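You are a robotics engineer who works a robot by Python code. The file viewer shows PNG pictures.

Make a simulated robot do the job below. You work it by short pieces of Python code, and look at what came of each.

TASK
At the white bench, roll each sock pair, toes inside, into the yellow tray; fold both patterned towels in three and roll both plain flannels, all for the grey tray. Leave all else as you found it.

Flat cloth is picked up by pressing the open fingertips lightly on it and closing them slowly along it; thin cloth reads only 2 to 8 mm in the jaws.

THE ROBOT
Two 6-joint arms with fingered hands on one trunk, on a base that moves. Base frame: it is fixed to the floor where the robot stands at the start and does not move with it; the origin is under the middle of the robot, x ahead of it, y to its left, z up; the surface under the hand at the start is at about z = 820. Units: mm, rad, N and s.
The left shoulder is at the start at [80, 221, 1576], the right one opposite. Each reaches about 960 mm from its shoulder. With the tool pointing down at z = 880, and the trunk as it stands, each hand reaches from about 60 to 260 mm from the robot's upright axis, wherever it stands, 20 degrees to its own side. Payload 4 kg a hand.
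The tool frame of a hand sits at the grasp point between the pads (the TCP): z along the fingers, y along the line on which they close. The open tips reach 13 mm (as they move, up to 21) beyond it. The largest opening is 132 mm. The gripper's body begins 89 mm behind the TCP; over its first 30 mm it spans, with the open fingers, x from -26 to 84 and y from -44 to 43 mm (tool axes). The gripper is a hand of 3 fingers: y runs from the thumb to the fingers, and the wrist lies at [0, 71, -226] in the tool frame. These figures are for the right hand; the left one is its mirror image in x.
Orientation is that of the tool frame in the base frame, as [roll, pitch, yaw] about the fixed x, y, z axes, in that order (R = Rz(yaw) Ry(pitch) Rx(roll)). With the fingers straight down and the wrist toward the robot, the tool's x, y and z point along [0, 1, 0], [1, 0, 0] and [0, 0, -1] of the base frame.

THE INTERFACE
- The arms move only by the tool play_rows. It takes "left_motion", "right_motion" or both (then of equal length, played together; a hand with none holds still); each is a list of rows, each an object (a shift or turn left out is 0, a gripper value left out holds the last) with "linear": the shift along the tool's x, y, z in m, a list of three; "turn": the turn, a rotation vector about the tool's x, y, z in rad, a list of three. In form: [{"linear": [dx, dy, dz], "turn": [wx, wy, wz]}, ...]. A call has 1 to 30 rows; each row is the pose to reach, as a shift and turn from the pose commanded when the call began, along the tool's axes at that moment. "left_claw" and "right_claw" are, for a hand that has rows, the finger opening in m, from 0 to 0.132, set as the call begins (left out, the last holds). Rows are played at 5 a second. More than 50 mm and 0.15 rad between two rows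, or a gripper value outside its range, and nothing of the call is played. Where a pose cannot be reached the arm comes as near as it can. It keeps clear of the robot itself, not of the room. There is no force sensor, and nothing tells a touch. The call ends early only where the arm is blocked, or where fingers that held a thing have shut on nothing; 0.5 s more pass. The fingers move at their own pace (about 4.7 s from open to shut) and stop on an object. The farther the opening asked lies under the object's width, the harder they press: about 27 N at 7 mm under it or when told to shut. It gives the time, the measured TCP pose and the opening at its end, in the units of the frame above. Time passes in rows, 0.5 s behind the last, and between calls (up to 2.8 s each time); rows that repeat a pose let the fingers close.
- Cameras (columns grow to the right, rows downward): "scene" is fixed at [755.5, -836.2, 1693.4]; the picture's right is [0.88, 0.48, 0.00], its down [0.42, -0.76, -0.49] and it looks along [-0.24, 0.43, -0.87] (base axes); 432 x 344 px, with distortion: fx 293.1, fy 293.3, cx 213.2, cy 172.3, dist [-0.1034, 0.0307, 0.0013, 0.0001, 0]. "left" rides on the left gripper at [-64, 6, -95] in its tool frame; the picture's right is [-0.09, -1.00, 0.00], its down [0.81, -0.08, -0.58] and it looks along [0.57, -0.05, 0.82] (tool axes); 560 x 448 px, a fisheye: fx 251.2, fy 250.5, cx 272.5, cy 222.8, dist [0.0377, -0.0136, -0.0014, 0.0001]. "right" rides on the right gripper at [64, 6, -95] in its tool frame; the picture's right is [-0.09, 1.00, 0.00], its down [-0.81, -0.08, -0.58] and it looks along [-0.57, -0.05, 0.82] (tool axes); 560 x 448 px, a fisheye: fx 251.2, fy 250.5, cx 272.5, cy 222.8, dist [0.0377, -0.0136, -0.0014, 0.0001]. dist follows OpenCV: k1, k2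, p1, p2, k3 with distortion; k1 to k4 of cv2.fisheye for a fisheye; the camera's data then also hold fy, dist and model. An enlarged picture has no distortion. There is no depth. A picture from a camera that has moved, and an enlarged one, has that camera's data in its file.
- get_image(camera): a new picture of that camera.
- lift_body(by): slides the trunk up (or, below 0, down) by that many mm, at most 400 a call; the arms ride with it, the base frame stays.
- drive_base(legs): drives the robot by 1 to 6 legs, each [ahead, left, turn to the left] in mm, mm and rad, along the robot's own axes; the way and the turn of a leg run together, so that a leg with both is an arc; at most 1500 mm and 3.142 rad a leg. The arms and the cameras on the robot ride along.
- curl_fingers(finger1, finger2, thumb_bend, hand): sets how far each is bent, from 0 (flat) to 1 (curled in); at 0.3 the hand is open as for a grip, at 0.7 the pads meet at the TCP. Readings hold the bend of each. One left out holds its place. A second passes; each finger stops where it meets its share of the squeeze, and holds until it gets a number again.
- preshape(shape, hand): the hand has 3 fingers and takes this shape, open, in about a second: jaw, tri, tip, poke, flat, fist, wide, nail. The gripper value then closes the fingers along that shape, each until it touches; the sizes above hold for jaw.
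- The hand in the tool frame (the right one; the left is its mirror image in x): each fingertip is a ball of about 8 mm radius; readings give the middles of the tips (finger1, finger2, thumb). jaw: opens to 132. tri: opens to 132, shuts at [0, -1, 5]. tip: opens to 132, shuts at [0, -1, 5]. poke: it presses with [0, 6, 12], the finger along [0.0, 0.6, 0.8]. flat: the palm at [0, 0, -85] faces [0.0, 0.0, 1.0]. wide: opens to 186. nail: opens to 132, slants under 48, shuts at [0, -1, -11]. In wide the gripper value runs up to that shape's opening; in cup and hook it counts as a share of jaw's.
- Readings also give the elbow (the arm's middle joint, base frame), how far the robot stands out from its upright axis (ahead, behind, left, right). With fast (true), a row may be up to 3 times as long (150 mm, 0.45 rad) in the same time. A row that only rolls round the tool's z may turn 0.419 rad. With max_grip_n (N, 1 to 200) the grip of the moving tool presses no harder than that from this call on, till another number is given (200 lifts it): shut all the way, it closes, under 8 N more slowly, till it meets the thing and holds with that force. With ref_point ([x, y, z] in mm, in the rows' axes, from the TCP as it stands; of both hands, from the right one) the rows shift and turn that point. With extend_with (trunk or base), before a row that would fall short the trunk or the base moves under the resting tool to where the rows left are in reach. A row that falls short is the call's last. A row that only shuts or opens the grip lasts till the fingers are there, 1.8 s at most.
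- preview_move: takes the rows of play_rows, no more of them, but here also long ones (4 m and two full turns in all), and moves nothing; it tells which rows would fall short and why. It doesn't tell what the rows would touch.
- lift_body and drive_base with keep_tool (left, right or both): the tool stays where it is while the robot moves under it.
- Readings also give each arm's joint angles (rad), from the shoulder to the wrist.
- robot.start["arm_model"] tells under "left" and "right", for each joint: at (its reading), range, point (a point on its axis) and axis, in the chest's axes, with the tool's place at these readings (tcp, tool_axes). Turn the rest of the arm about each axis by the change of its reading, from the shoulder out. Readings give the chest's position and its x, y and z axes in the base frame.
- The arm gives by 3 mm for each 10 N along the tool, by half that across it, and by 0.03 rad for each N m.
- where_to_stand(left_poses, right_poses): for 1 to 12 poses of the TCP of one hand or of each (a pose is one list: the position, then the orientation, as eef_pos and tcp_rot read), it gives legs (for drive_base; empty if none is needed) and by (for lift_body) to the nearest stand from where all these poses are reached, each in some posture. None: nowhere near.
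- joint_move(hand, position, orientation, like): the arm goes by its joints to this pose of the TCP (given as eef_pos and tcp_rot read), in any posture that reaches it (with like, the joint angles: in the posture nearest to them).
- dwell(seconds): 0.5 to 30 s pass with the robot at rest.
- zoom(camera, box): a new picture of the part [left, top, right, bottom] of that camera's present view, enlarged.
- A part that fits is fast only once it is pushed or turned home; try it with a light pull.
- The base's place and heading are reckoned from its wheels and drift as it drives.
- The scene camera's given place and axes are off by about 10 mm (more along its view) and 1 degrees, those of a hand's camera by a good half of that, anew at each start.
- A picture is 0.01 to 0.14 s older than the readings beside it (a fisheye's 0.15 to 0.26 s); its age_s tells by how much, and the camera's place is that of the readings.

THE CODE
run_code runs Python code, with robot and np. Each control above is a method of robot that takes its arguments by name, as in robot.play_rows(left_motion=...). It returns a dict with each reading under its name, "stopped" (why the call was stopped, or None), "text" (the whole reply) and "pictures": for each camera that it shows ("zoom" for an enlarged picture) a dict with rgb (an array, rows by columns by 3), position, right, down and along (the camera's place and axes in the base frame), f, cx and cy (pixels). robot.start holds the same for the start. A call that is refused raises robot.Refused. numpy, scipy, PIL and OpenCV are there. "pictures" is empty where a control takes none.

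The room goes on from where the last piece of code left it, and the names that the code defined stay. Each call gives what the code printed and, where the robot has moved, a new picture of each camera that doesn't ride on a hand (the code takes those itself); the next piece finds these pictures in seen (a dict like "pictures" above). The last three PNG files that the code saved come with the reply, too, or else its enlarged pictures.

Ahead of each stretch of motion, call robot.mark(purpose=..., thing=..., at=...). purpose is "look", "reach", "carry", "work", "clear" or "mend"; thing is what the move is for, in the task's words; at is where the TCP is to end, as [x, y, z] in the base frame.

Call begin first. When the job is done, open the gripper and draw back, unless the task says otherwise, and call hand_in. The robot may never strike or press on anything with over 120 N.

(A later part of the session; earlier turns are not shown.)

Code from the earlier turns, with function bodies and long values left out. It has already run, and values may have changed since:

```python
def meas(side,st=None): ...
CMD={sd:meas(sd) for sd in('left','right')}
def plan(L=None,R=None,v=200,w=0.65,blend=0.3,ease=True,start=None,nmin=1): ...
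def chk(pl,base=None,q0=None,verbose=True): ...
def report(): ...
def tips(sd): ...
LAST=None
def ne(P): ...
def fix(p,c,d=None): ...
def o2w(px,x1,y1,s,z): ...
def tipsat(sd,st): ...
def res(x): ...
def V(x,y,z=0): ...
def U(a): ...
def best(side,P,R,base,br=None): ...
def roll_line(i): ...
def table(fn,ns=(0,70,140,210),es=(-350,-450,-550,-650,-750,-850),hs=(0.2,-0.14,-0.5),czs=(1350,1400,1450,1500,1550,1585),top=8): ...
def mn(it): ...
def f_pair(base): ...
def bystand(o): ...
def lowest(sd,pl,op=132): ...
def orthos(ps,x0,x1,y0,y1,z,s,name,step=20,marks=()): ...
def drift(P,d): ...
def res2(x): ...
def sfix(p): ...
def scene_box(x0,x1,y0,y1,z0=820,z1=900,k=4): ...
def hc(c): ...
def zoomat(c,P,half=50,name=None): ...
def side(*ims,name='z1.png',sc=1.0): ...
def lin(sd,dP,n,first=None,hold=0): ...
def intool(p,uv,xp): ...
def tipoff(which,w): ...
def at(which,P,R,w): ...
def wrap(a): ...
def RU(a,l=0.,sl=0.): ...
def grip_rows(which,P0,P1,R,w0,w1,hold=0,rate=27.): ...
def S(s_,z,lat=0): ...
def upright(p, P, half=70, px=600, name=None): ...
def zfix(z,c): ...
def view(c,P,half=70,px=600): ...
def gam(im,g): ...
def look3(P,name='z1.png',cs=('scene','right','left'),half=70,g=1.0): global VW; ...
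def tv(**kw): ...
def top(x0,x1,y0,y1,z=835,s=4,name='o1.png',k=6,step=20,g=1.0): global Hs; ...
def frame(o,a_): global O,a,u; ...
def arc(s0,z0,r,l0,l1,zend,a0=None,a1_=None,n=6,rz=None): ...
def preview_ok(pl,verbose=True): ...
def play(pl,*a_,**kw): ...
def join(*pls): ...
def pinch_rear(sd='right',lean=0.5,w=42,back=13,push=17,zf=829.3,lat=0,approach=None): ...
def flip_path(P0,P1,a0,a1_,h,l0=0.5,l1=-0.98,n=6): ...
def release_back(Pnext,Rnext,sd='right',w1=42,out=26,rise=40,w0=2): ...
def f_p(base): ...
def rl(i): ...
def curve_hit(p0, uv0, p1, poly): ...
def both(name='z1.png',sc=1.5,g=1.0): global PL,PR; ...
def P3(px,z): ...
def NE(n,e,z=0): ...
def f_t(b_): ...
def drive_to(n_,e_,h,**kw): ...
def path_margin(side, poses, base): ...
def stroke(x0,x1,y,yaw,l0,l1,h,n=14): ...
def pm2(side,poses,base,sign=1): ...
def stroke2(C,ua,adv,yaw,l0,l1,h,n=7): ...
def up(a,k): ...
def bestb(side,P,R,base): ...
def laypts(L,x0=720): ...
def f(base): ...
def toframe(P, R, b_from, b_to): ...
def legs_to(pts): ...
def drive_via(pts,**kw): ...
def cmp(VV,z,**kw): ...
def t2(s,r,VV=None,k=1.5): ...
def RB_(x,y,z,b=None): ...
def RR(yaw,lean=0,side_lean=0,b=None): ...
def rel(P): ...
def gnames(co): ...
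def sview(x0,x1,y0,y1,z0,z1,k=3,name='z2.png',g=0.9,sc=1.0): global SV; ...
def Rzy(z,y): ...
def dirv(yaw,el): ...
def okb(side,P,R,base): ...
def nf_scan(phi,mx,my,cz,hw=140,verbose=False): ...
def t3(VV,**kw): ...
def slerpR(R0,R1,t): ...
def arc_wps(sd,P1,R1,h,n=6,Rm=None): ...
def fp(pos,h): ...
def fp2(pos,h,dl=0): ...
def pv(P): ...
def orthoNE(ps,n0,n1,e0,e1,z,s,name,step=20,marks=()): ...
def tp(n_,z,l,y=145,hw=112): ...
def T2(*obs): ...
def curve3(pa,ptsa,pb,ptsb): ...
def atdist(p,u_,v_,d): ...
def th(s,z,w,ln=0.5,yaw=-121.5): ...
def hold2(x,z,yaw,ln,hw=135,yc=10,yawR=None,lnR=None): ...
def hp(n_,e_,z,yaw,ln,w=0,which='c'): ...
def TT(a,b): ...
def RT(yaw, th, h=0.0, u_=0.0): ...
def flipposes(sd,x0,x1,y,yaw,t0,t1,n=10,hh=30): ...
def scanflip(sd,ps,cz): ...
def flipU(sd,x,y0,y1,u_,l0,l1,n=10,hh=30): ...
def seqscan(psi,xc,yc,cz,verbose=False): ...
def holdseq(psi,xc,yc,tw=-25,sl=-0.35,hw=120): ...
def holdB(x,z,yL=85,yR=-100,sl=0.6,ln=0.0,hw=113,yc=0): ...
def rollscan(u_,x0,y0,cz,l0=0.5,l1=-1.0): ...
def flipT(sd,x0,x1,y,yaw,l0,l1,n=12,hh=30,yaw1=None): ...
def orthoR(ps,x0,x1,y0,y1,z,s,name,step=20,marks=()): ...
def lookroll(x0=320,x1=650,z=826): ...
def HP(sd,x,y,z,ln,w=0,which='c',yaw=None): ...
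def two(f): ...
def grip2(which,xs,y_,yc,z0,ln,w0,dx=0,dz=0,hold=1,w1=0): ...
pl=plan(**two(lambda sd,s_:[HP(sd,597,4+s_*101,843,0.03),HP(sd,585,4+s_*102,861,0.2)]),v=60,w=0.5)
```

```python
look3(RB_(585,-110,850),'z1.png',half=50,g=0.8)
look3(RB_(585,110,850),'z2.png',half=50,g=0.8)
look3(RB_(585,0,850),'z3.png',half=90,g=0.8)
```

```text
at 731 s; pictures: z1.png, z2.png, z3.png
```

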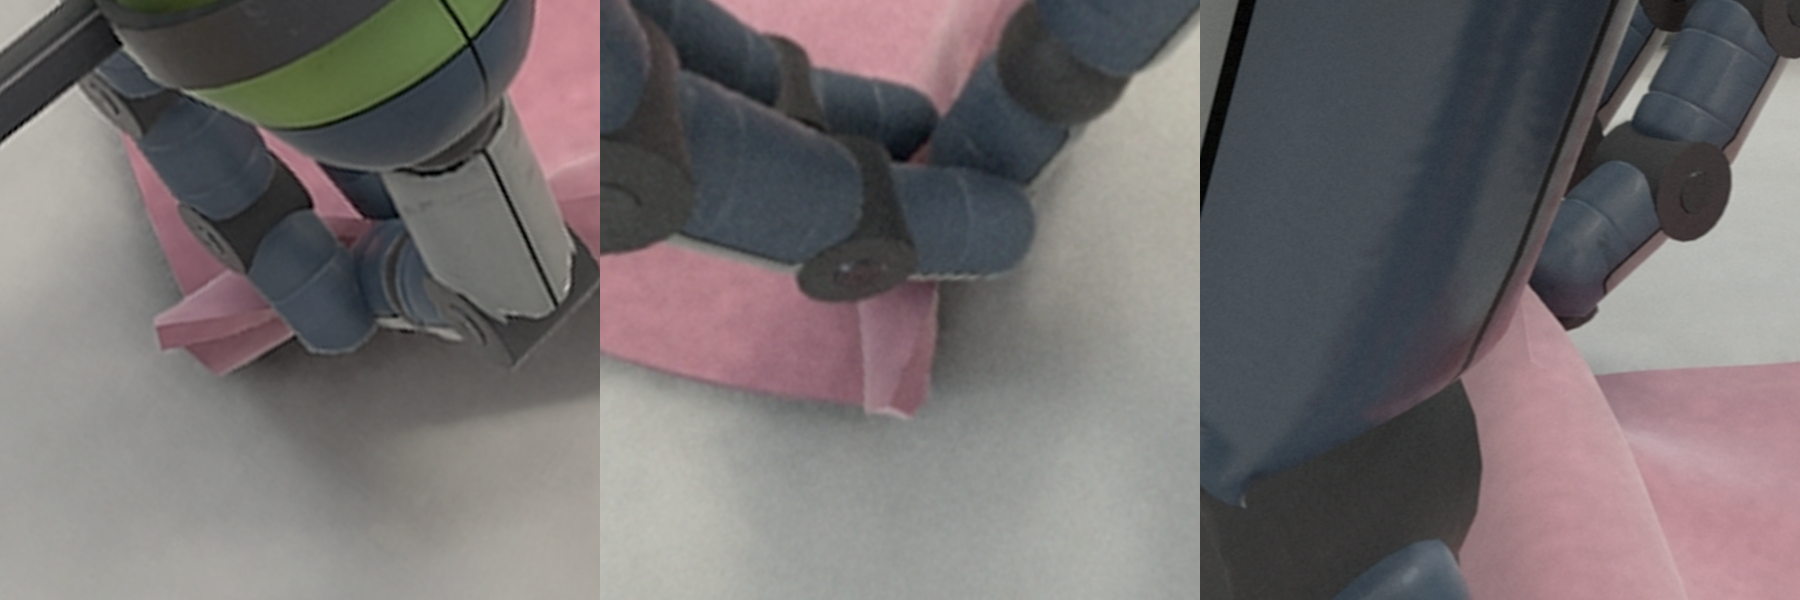

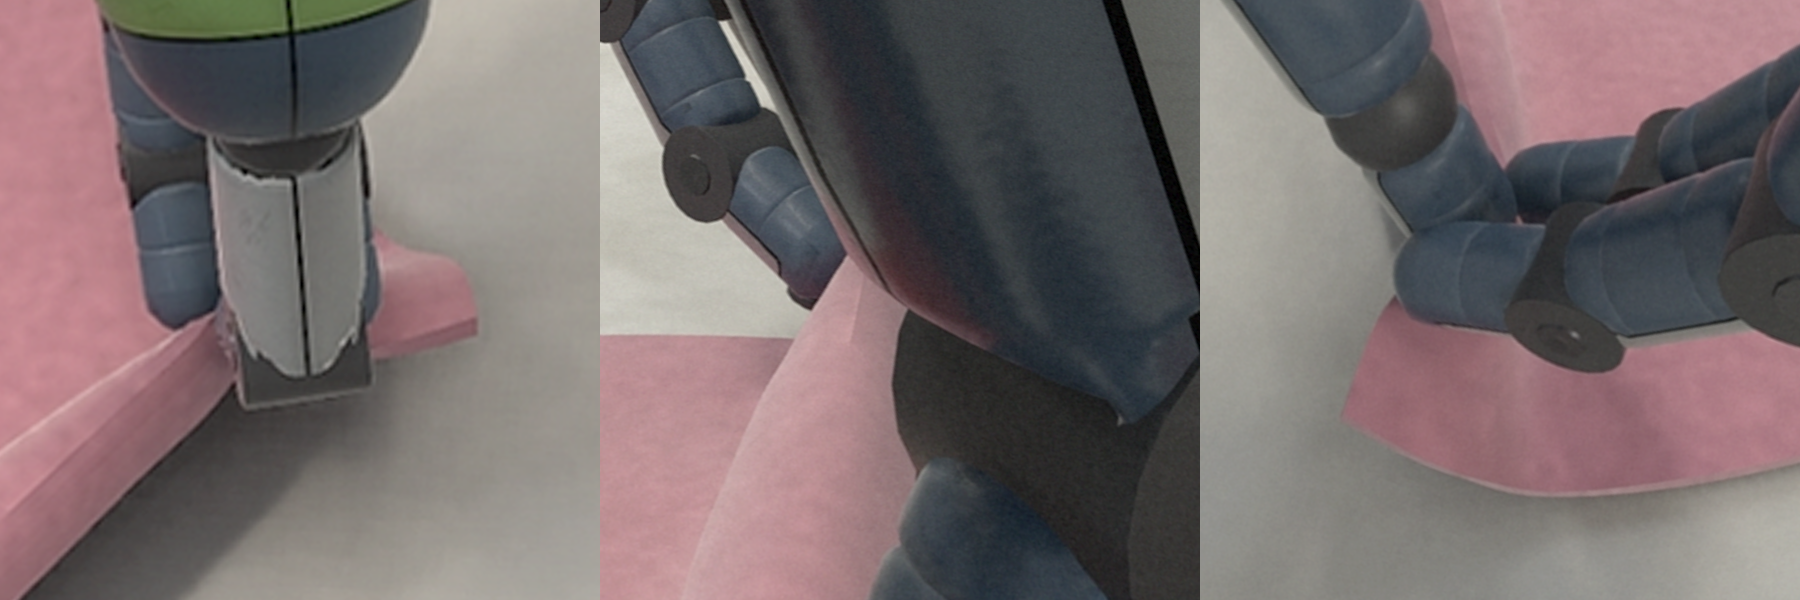

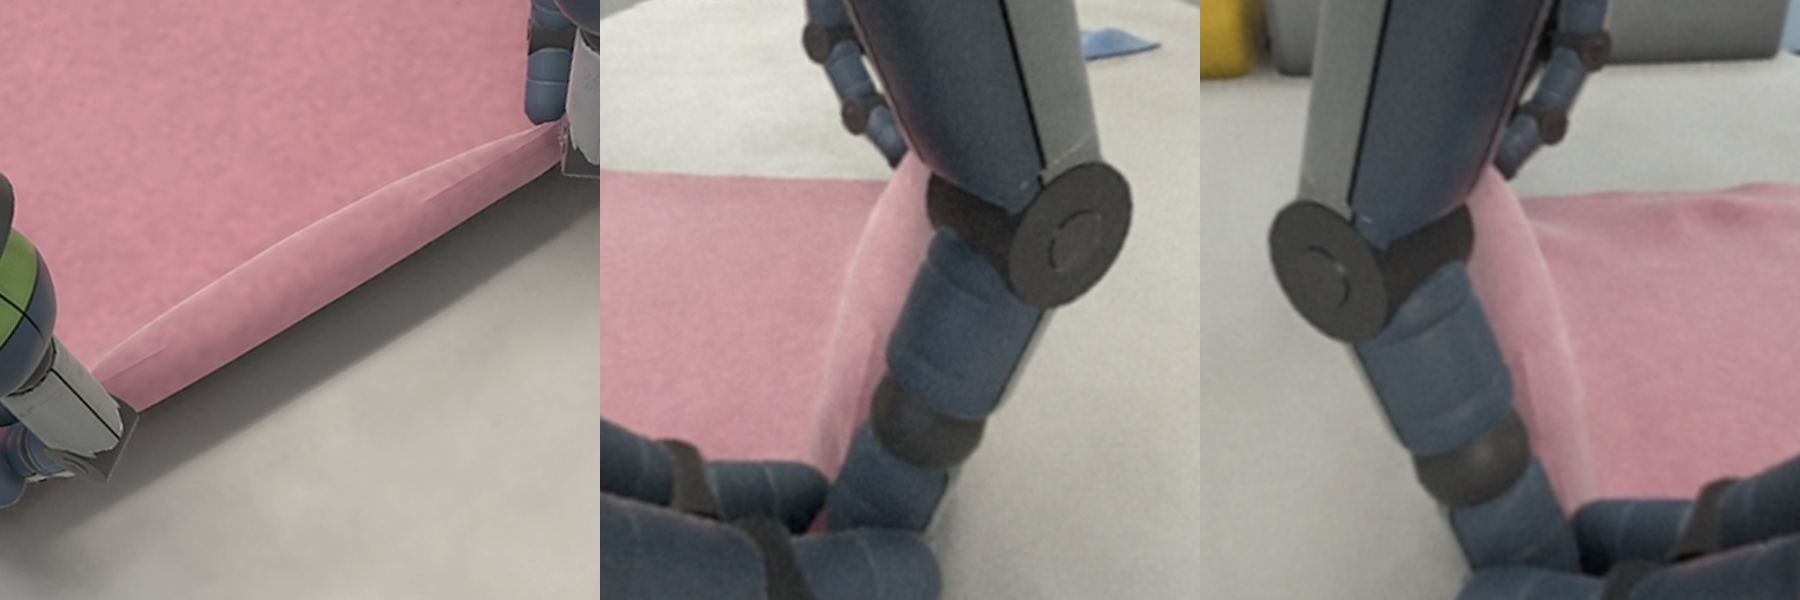

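```python
robot.mark(purpose='work',thing='pink flannel',at=list(map(float,RB_(525,4,846))))
pl=plan(**two(lambda sd,s_:[HP(sd,572,4+s_*101,868,0.4),HP(sd,548,4+s_*101,866,0.65),HP(sd,530,4+s_*101,853,0.75),HP(sd,526,4+s_*101,845,0.75)]),v=60,w=0.5)
chk(pl); play(pl)
lookroll(z=830)
```

```text
left rows 10 min margin 0.46 at 0 [-0.13  0.06  1.68  0.47 -0.94  2.54] end [-0.   -0.27  1.7   1.56 -0.6   1.5 ] max dq 0.23 elbow zmin 1045
right rows 10 min margin 0.47 at 0 [-0.12  0.06  1.68  0.48 -0.95  2.54] end [ 0.   -0.27  1.7   1.55 -0.61  1.5 ] max dq 0.23 elbow zmin 1045
  left [ 509.4 -481.   848.5] err [ 0.  -0.5 -0.2] 0.004 w 0.0 q [-0.   -0.27  1.7   1.55 -0.61  1.51] |  right [ 461.4 -678.8  848.9] err [0.4 1.8 0.2] 0.003 w 0.0 q [-0.   -0.28  1.71  1.56 -0.6   1.5 ] | t 733.3
(695, 743, 3)
at 733 s; pictures: scene, z1.png, z3.png, z2.png
```

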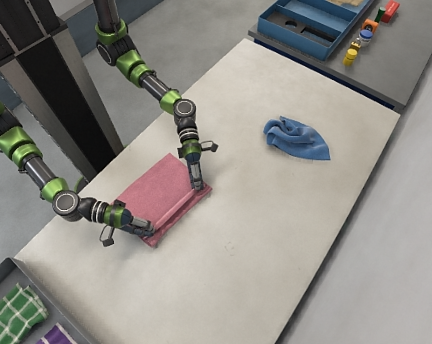

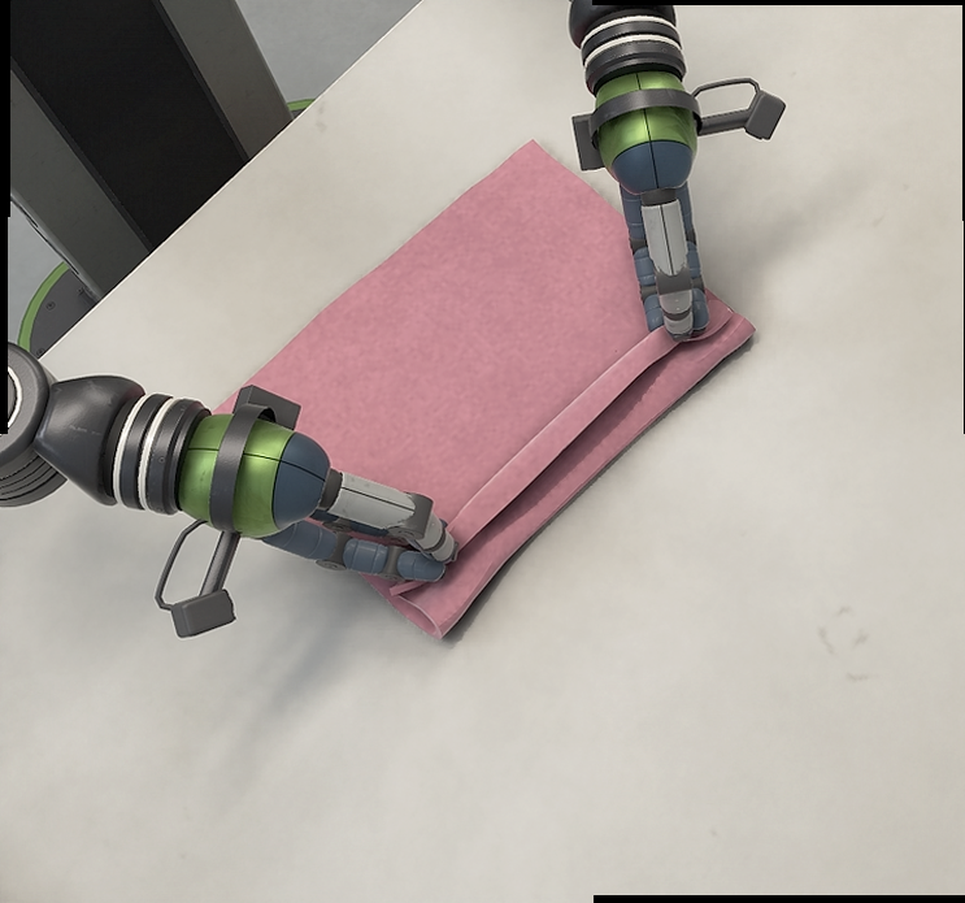

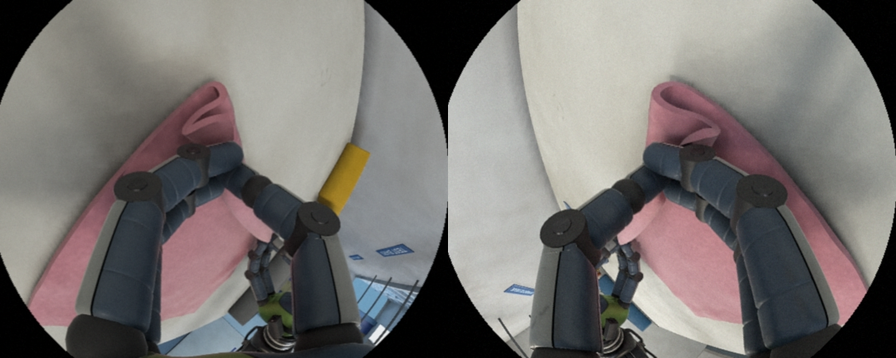

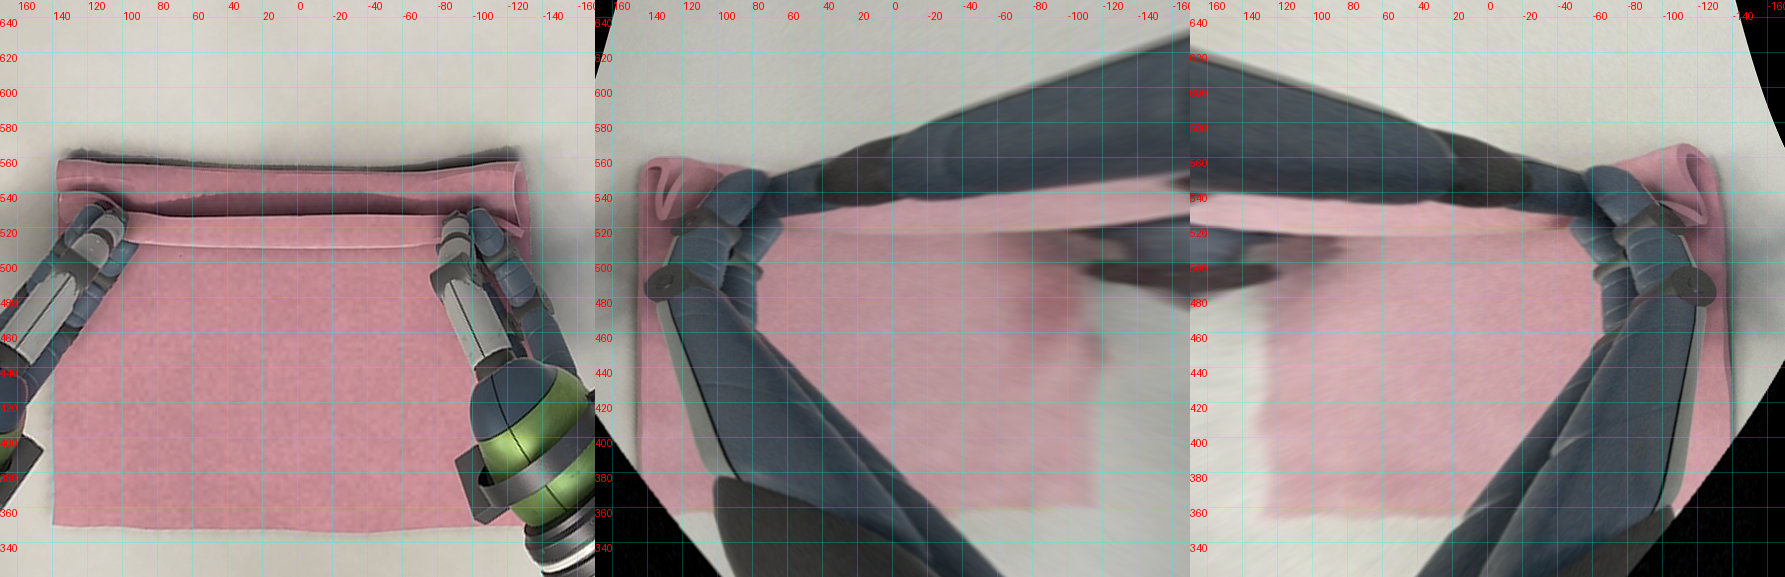

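```python
robot.mark(purpose='clear',thing='pink flannel',at=list(map(float,RB_(510,4,885))))
pl={}
for sd,s_ in (('left',1),('right',-1)):
    P,R_=CMD[sd]; F=P+R_@tipoff('f',0)
    pl[sd]=grip_rows('f',F,F,R_,0,14,hold=1)
play(pl,lc=14,rc=14)
pl=plan(**two(lambda sd,s_:[HP(sd,512,4+s_*104,849,0.75),HP(sd,494,4+s_*108,856,0.7),HP(sd,492,4+s_*106,880,0.45)]),v=70,w=0.5)
chk(pl); play(pl)
lookroll(z=828)
```

```text
left [ 513.  -483.9  853.6] err [0.2 0.4 0.2] 0.005 w 15.6 q [-0.01 -0.26  1.71  1.53 -0.6   1.54] |  right [ 466.1 -677.7  853.2] err [ 0.3  1.1 -0.2] 0.003 w 13.4 q [-0.01 -0.27  1.72  1.54 -0.59  1.53] | t 734.6
left rows 8 min margin 0.58 at 7 [-0.08 -0.29  1.98  0.74 -0.76  2.32] end [-0.08 -0.29  1.98  0.74 -0.76  2.32] max dq 0.28 elbow zmin 1050
right rows 8 min margin 0.58 at 7 [-0.07 -0.29  1.98  0.75 -0.76  2.31] end [-0.07 -0.29  1.98  0.75 -0.76  2.31] max dq 0.28 elbow zmin 1050
  left [ 478.9 -467.5  884. ] err [ 0.6  1.1 -0.5] 0.005 w 14.9 q [-0.08 -0.29  1.99  0.74 -0.75  2.31] |  right [ 427.9 -676.3  884.5] err [-0.1  0.8 -0. ] 0.006 w 13.7 q [-0.08 -0.3   2.    0.73 -0.74  2.32] | t 736.7
(695, 743, 3)
at 737 s; pictures: scene, z1.png, z3.png, z2.png
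```

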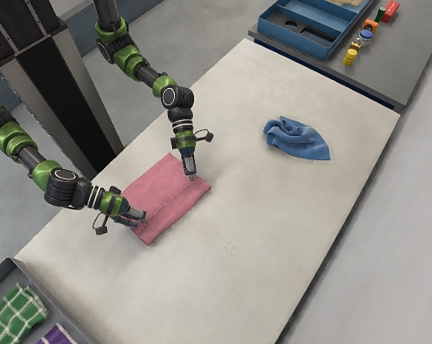

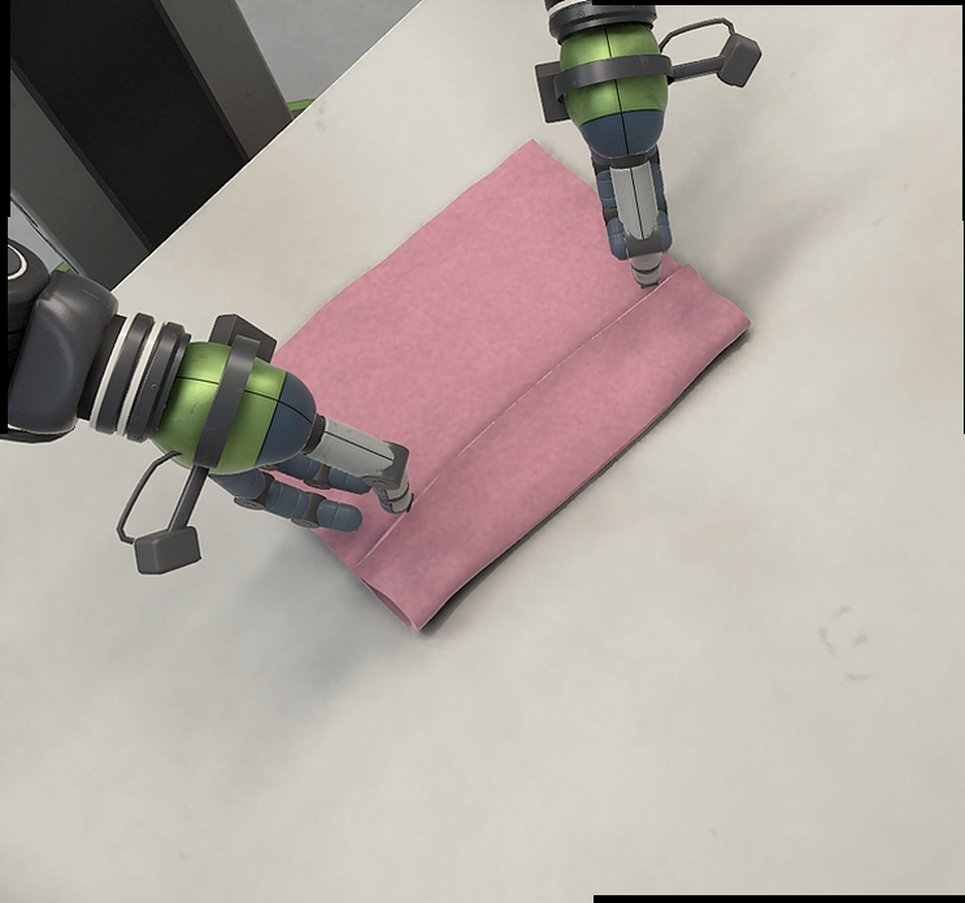

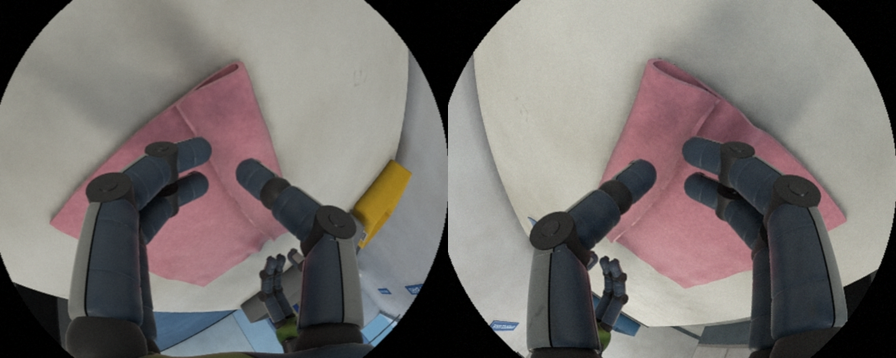

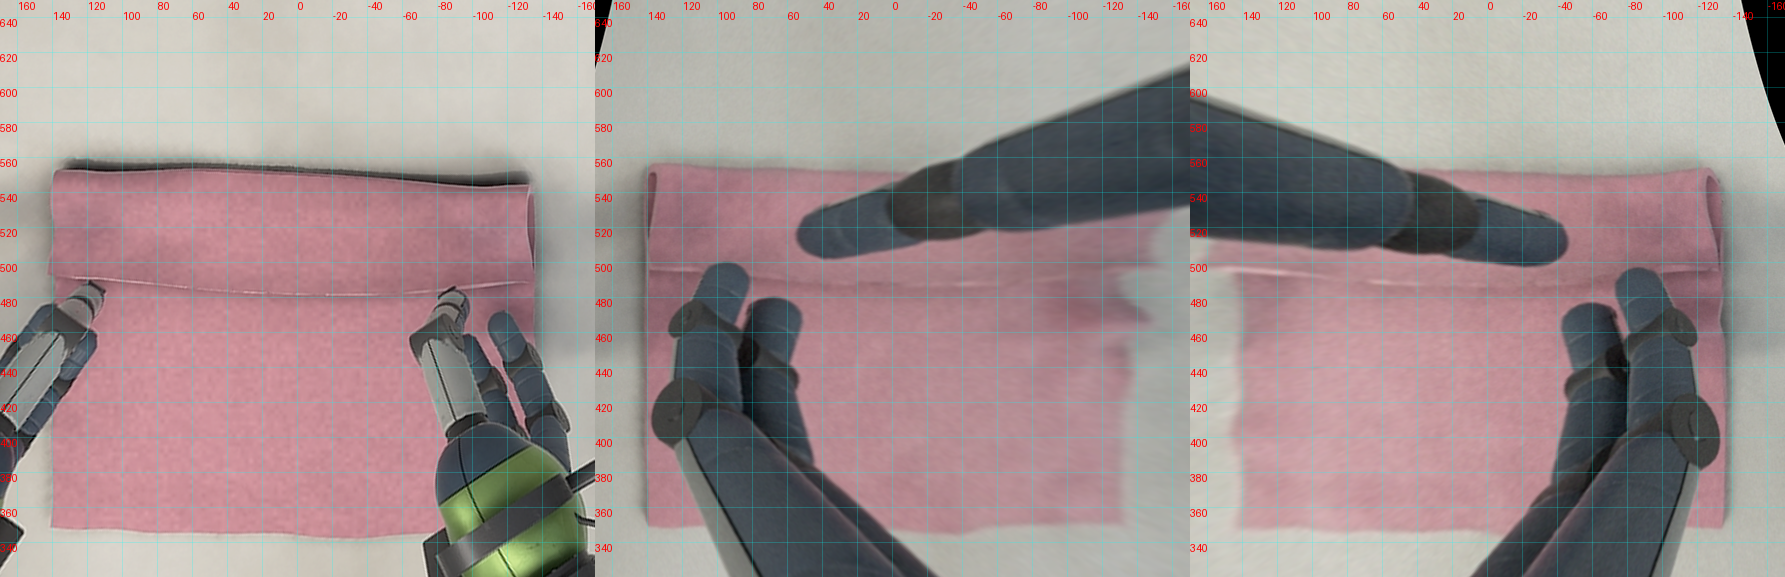

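```python
def FT(sd,F,T):
    """pose + opening with finger-midpoint F and thumb T (robot frame, y given for left hand relative to YC)"""
    s_=1 if sd=='left' else -1
    F=V(F[0],YC+s_*F[1],F[2]); T=V(T[0],YC+s_*T[1],T[2]); d=F-T; L=np.linalg.norm(d)
    yaw=np.degrees(np.arctan2(d[1],d[0])); ln=np.arcsin(-d[2]/L)
    R_=RR(yaw,ln); w=L-16.5
    return at('f',RB_(*F),R_,w),w,yaw,ln
YC=4
print([np.round(meas('left')[1].T@(t-meas('left')[0]),1) for t in tips('left')])
F0=(471,116,830.7); T0=(510,77,833.2)
for sd in ('left','right'):
    p,w,yaw,ln=FT(sd,F0,T0); print(sd,w,yaw,ln,np.round(rel(p[0]+p[1]@tipoff('t',w)),1),np.round(rel(p[0]+p[1]@tipoff('f',w)),1))
def up_(p,dz): return (p[0]+V(0,0,dz),p[1])
pl=plan(**two(lambda sd,s_:[up_(FT(sd,F0,T0)[0],18),FT(sd,F0,T0)[0]]),v=45,w=0.5)
chk(pl)
rows={sd:[FT(sd,F0,(510+44*k/8,77,833.2))[0] for k in range(1,9)] for sd in ('left','right')}
chk(rows); print(FT('left',F0,(554,77,833.2))[1:])
robot.mark(purpose='work',thing='pink flannel',at=list(map(float,RB_(490,4,837))))
w0=FT('left',F0,T0)[1]
play(pl,lc=w0,rc=w0)
for sd in ('left','right'): print(sd, np.round([rel(t) for t in tips(sd)],1))
lookroll(z=826)
```

```text
[array([-11.4,  15.3,   5.2]), array([12. , 14.5,  4.8]), array([ -0. , -15.6,   4.5])]
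left 38.710959057056776 135.0 0.04529635324645346 [510.   81.  833.7] [471.  120.  830.7]
right 38.710959057056776 -135.0 0.04529635324645346 [510.  -73.  833.7] [ 471.  -112.   830.7]
left rows 9 min margin 0.51 at 5 [-0.19 -0.07  1.84  0.43 -1.15  2.49] end [-0.19 -0.07  1.79  0.44 -1.11  2.48] max dq 0.09 elbow zmin 1045
right rows 9 min margin 0.51 at 5 [-0.18 -0.07  1.84  0.43 -1.15  2.49] end [-0.19 -0.07  1.79  0.44 -1.11  2.47] max dq 0.09 elbow zmin 1045
left rows 8 min margin 0.08 at 7 [-0.25 -0.03  1.76  0.15 -1.01  2.92] end [-0.25 -0.03  1.76  0.15 -1.01  2.92] max dq 0.07 elbow zmin 1045
right rows 8 min margin 0.09 at 7 [-0.25 -0.03  1.76  0.15 -1.01  2.92] end [-0.25 -0.03  1.76  0.15 -1.01  2.92] max dq 0.07 elbow zmin 1045
(np.float64(75.24012208406963), np.float64(154.8321298502184), np.float64(0.027254264196572446))
  left [ 476.  -478.1  839. ] err [0.2 0.6 2.1] 0.002 w 38.9 q [-0.19 -0.08  1.8   0.44 -1.12  2.48] |  right [ 430.8 -665.9  838.8] err [0.4 1.  1.9] 0.003 w 38.4 q [-0.19 -0.08  1.81  0.43 -1.11  2.48] | t 738.9
left [[480.5 128.8 833.3]
 [462.8 111.4 832.2]
 [510.1  82.  836.1]]
right [[ 479.1 -119.4  832.4]
 [ 462.8 -101.7  832.2]
 [ 510.8  -71.8  836.4]]
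(695, 743, 3)
at 739 s; pictures: scene, z1.png, z3.png, z2.png
```

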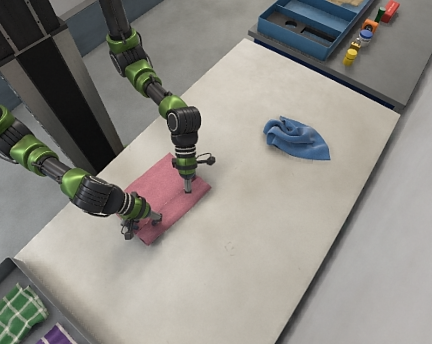

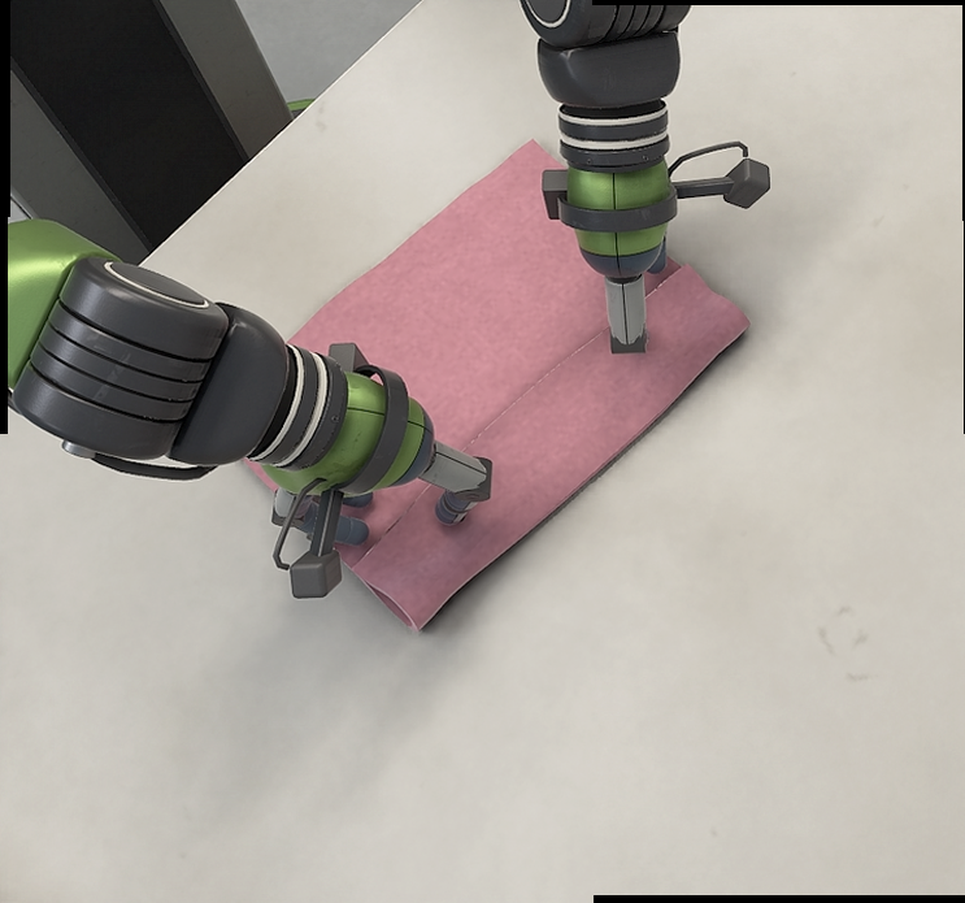

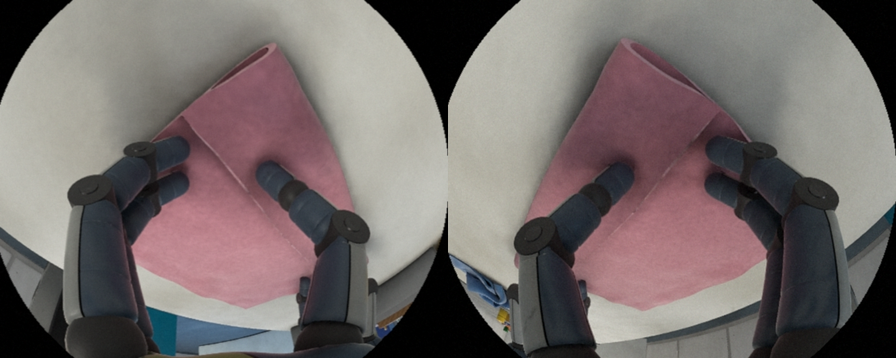

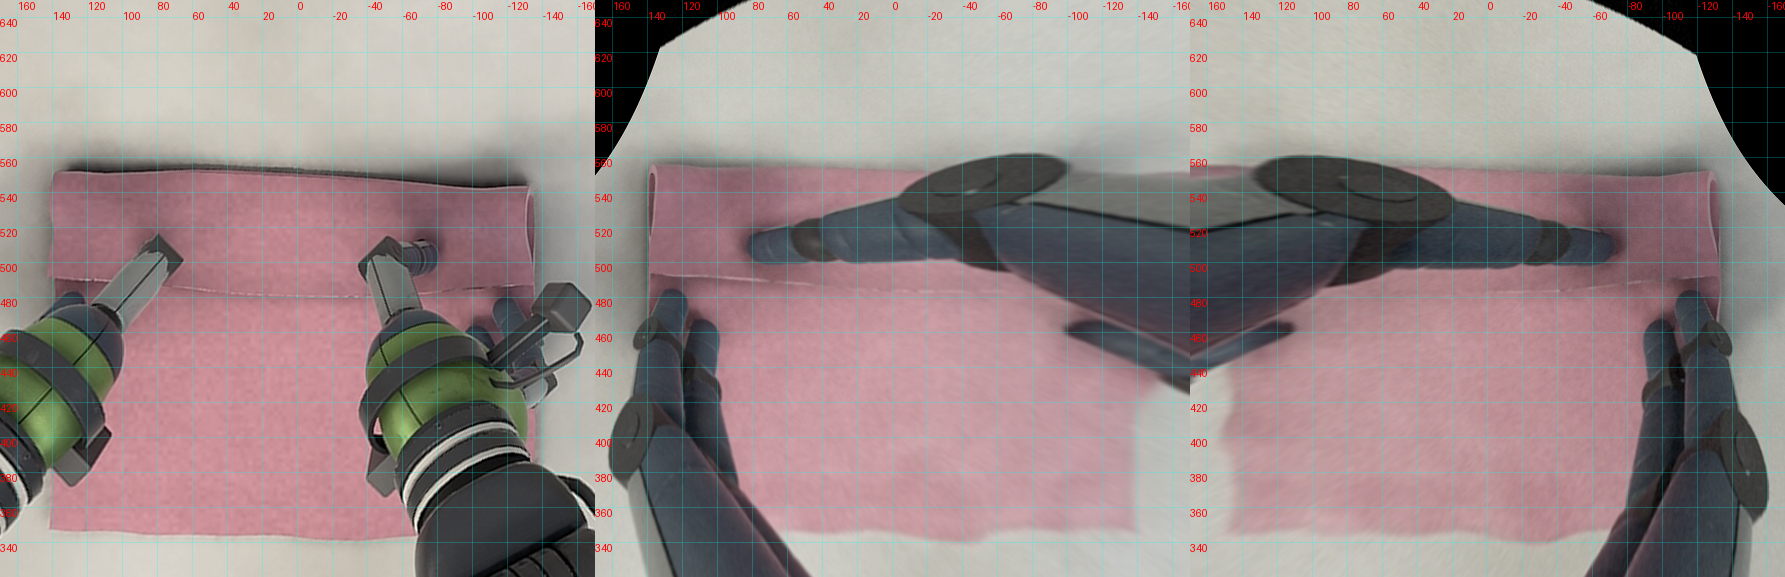

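```python
rows={sd:[FT(sd,F0,(510+44*min(k,7)/7,77,833.6))[0] for k in range(1,9)] for sd in ('left','right')}
w1=FT('left',F0,(554,77,833.2))[1]
play(rows,lc=w1,rc=w1)
for sd in ('left','right'): print(sd, np.round([rel(t) for t in tips(sd)],1))
lookroll(z=826)
```

```text
left [ 497.  -483.6  838.3] err [-0.2  0.4  1.2] 0.005 w 24.7 q [-0.25 -0.04  1.77  0.15 -1.01  2.92] |  right [ 452.  -670.9  838.4] err [0.2 1.  1.3] 0.003 w 30.2 q [-0.25 -0.04  1.77  0.14 -1.01  2.93] | t 741.1
left [[501.  119.2 833.9]
 [491.3  97.9 832.5]
 [530.1  92.7 836.7]]
right [[ 500.2 -110.2  834.1]
 [ 487.9  -90.   834.1]
 [ 532.   -81.6  836.1]]
(695, 743, 3)
at 741 s; pictures: scene, z1.png, z3.png, z2.png
```

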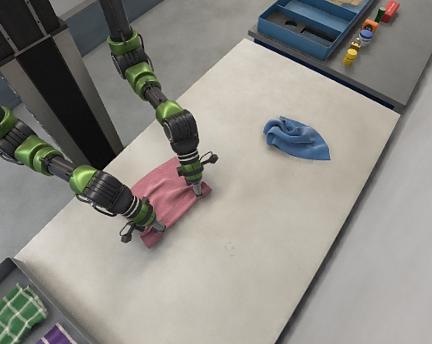

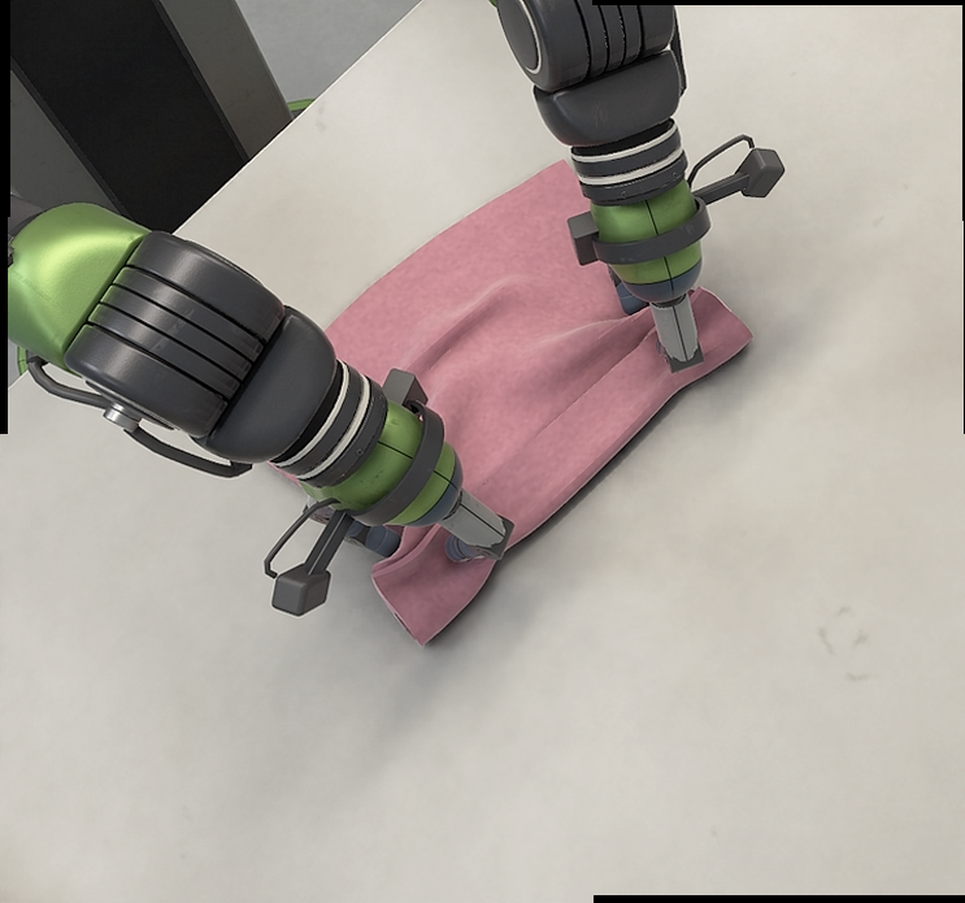

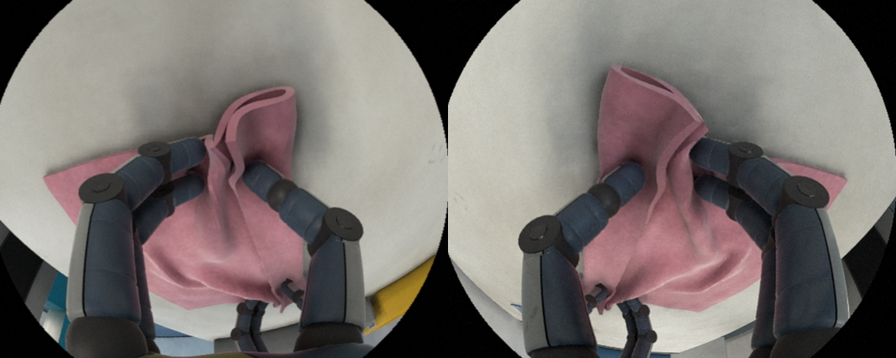

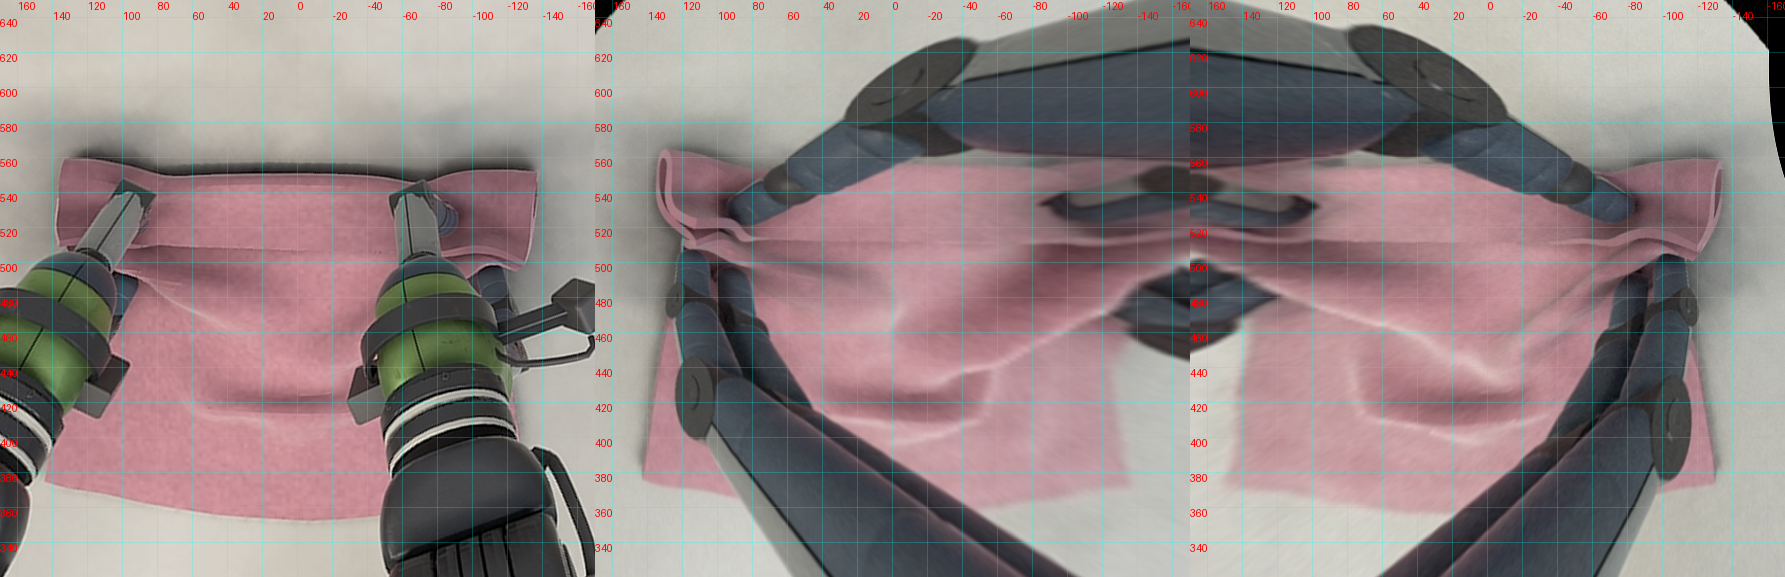

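```python
robot.mark(purpose='mend',thing='pink flannel',at=list(map(float,RB_(512,4,839))))
print([np.round(meas('left')[1].T@(t-meas('left')[0]),1) for t in tips('left')])
rows={sd:[up_(CMD[sd],dz) for dz in (0.5,1.0,1.4,1.6,1.6,1.6,1.6,1.6)] for sd in ('left','right')}
play(rows)
for sd in ('left','right'): print(sd, np.round([rel(t) for t in tips(sd)],1))
lookroll(z=826)
```

```text
[array([-11.9,  17.7,   3.7]), array([11.5, 17.5,  5.2]), array([ -0.2, -19.9,   2.3])]
  left [ 497.2 -483.2  839.3] err [0.  0.8 0.6] 0.005 w 21.4 q [-0.25 -0.04  1.77  0.15 -1.01  2.92] |  right [ 451.9 -671.1  838.9] err [0.1 0.8 0.2] 0.003 w 28.3 q [-0.25 -0.04  1.77  0.14 -1.02  2.93] | t 742.9
left [[501.8 119.4 834. ]
 [492.4  98.  832.5]
 [530.7  92.7 836.9]]
right [[ 499.9 -110.   833.6]
 [ 488.5  -89.5  833.7]
 [ 534.   -82.2  835.2]]
(695, 743, 3)
at 743 s; pictures: scene, z1.png, z3.png, z2.png
```

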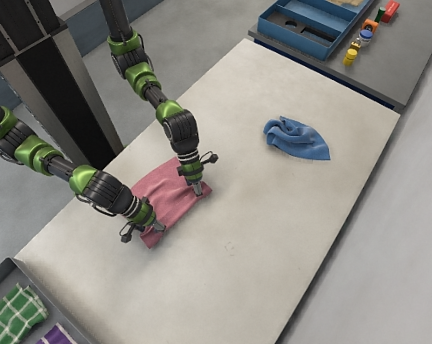

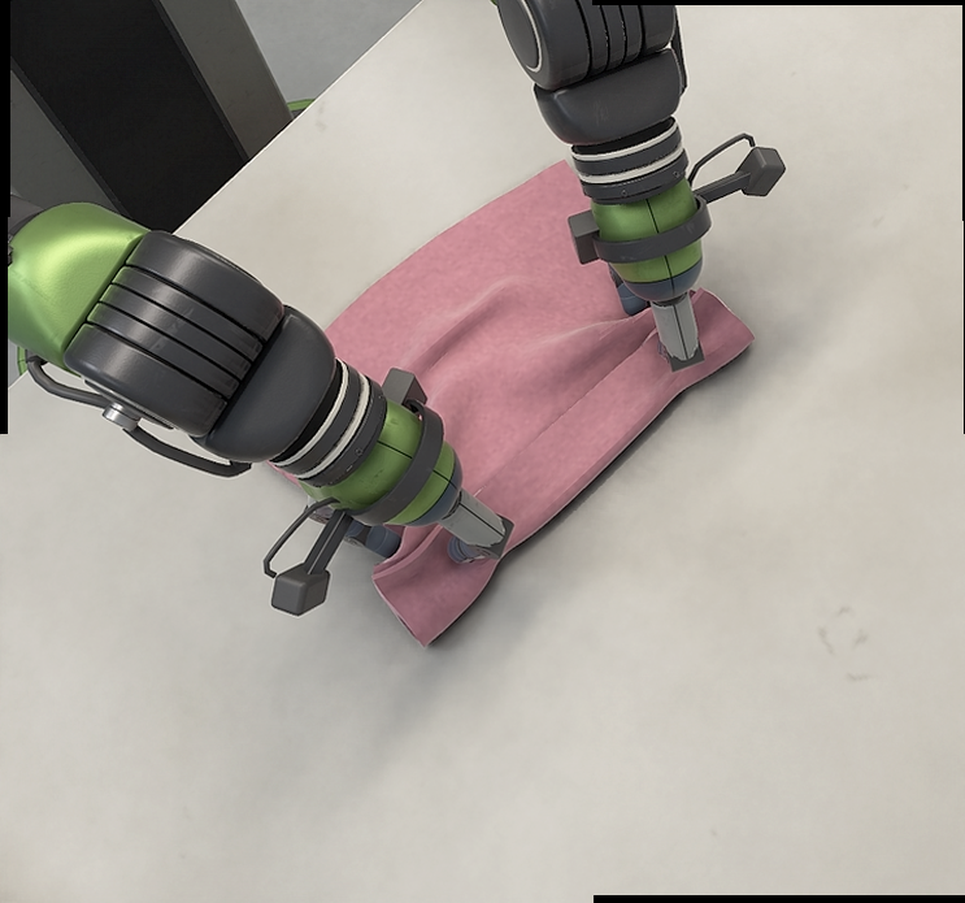

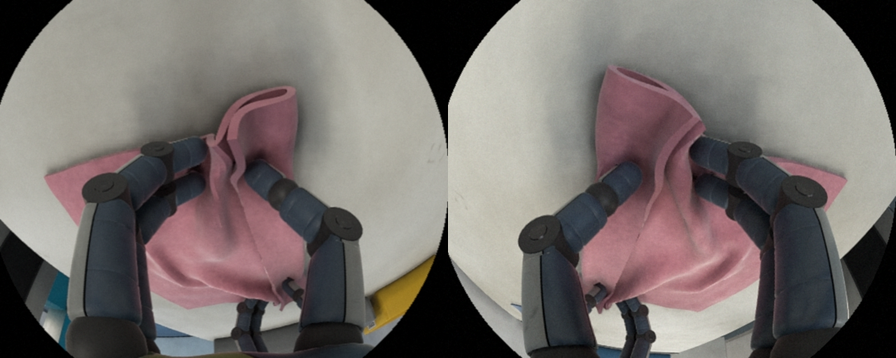

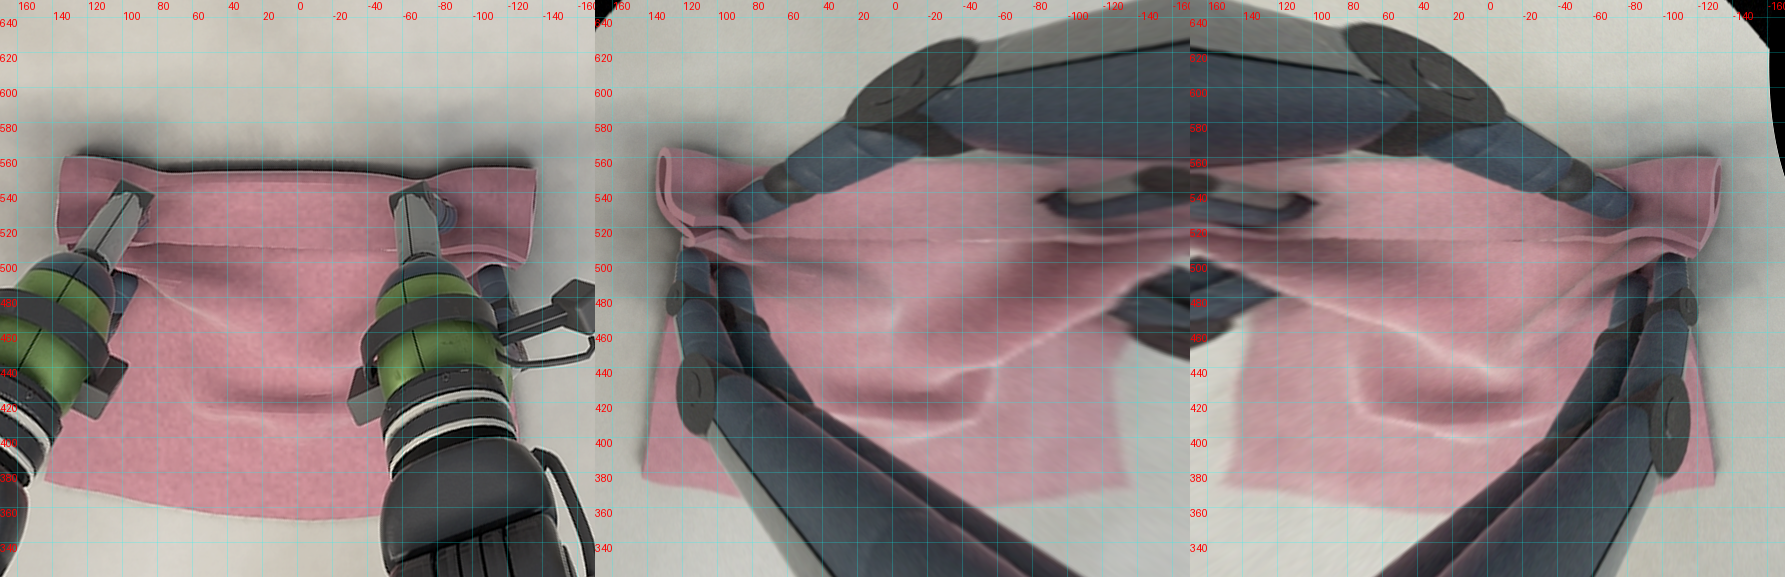

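```python
print(LAST['text']); print(w0,w1)
look3(RB_(520,-100,830),'z1.png',half=60,g=0.8)
look3(RB_(520,110,830),'z2.png',half=60,g=0.8)
```

```text
time: 742.9
left_eef_pos: [497.2, -483.2, 839.3]
left_tcp_rot: [-3.107, -0.004, -2.245]
left_width: 21.4
left_shape: jaw
left_bend: [0.64, 0.64, 0.62]
left_fingertips: [[-12.0, 17.0, 4.7], [11.4, 16.5, 6.3], [0.0, -20.6, 3.1]]
left_joint angles: [-0.25, -0.04, 0.0, 1.772, 0.154, -1.012, 2.916]
left_elbow: [131.0, -274.0, 1046.0]
right_eef_pos: [451.9, -671.1, 838.9]
right_tcp_rot: [-3.112, 0.002, -1.37]
right_width: 28.3
right_shape: jaw
right_bend: [0.63, 0.62, 0.61]
right_fingertips: [[11.3, 18.9, 4.7], [-12.1, 20.5, 4.6], [0.6, -23.8, 4.4]]
right_joint angles: [-0.251, -0.042, 0.0, 1.773, 0.143, -1.016, 2.93]
right_elbow: [31.0, -693.0, 1046.0]
left joints allow a turn about the tool's z of: [1.745, 0.0]
right joints allow a turn about the tool's z of: [0.0, -1.745]
trunk travel left (down, up): [-675.0, 165.0]
robot x, y, heading: [-24.3, -461.6, -0.237]
stands out: [570.0, 290.0, 310.0, 310.0]
chest position: [-16.4, -460.8, 1422.1]
chest axes: [[0.9734, -0.2292, -0.0012], [0.2292, 0.9734, 0.0001], [0.0011, -0.0003, 1.0]]
38.710959057056776 75.24012208406963
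at 743 s; pictures: z1.png, z2.png
```

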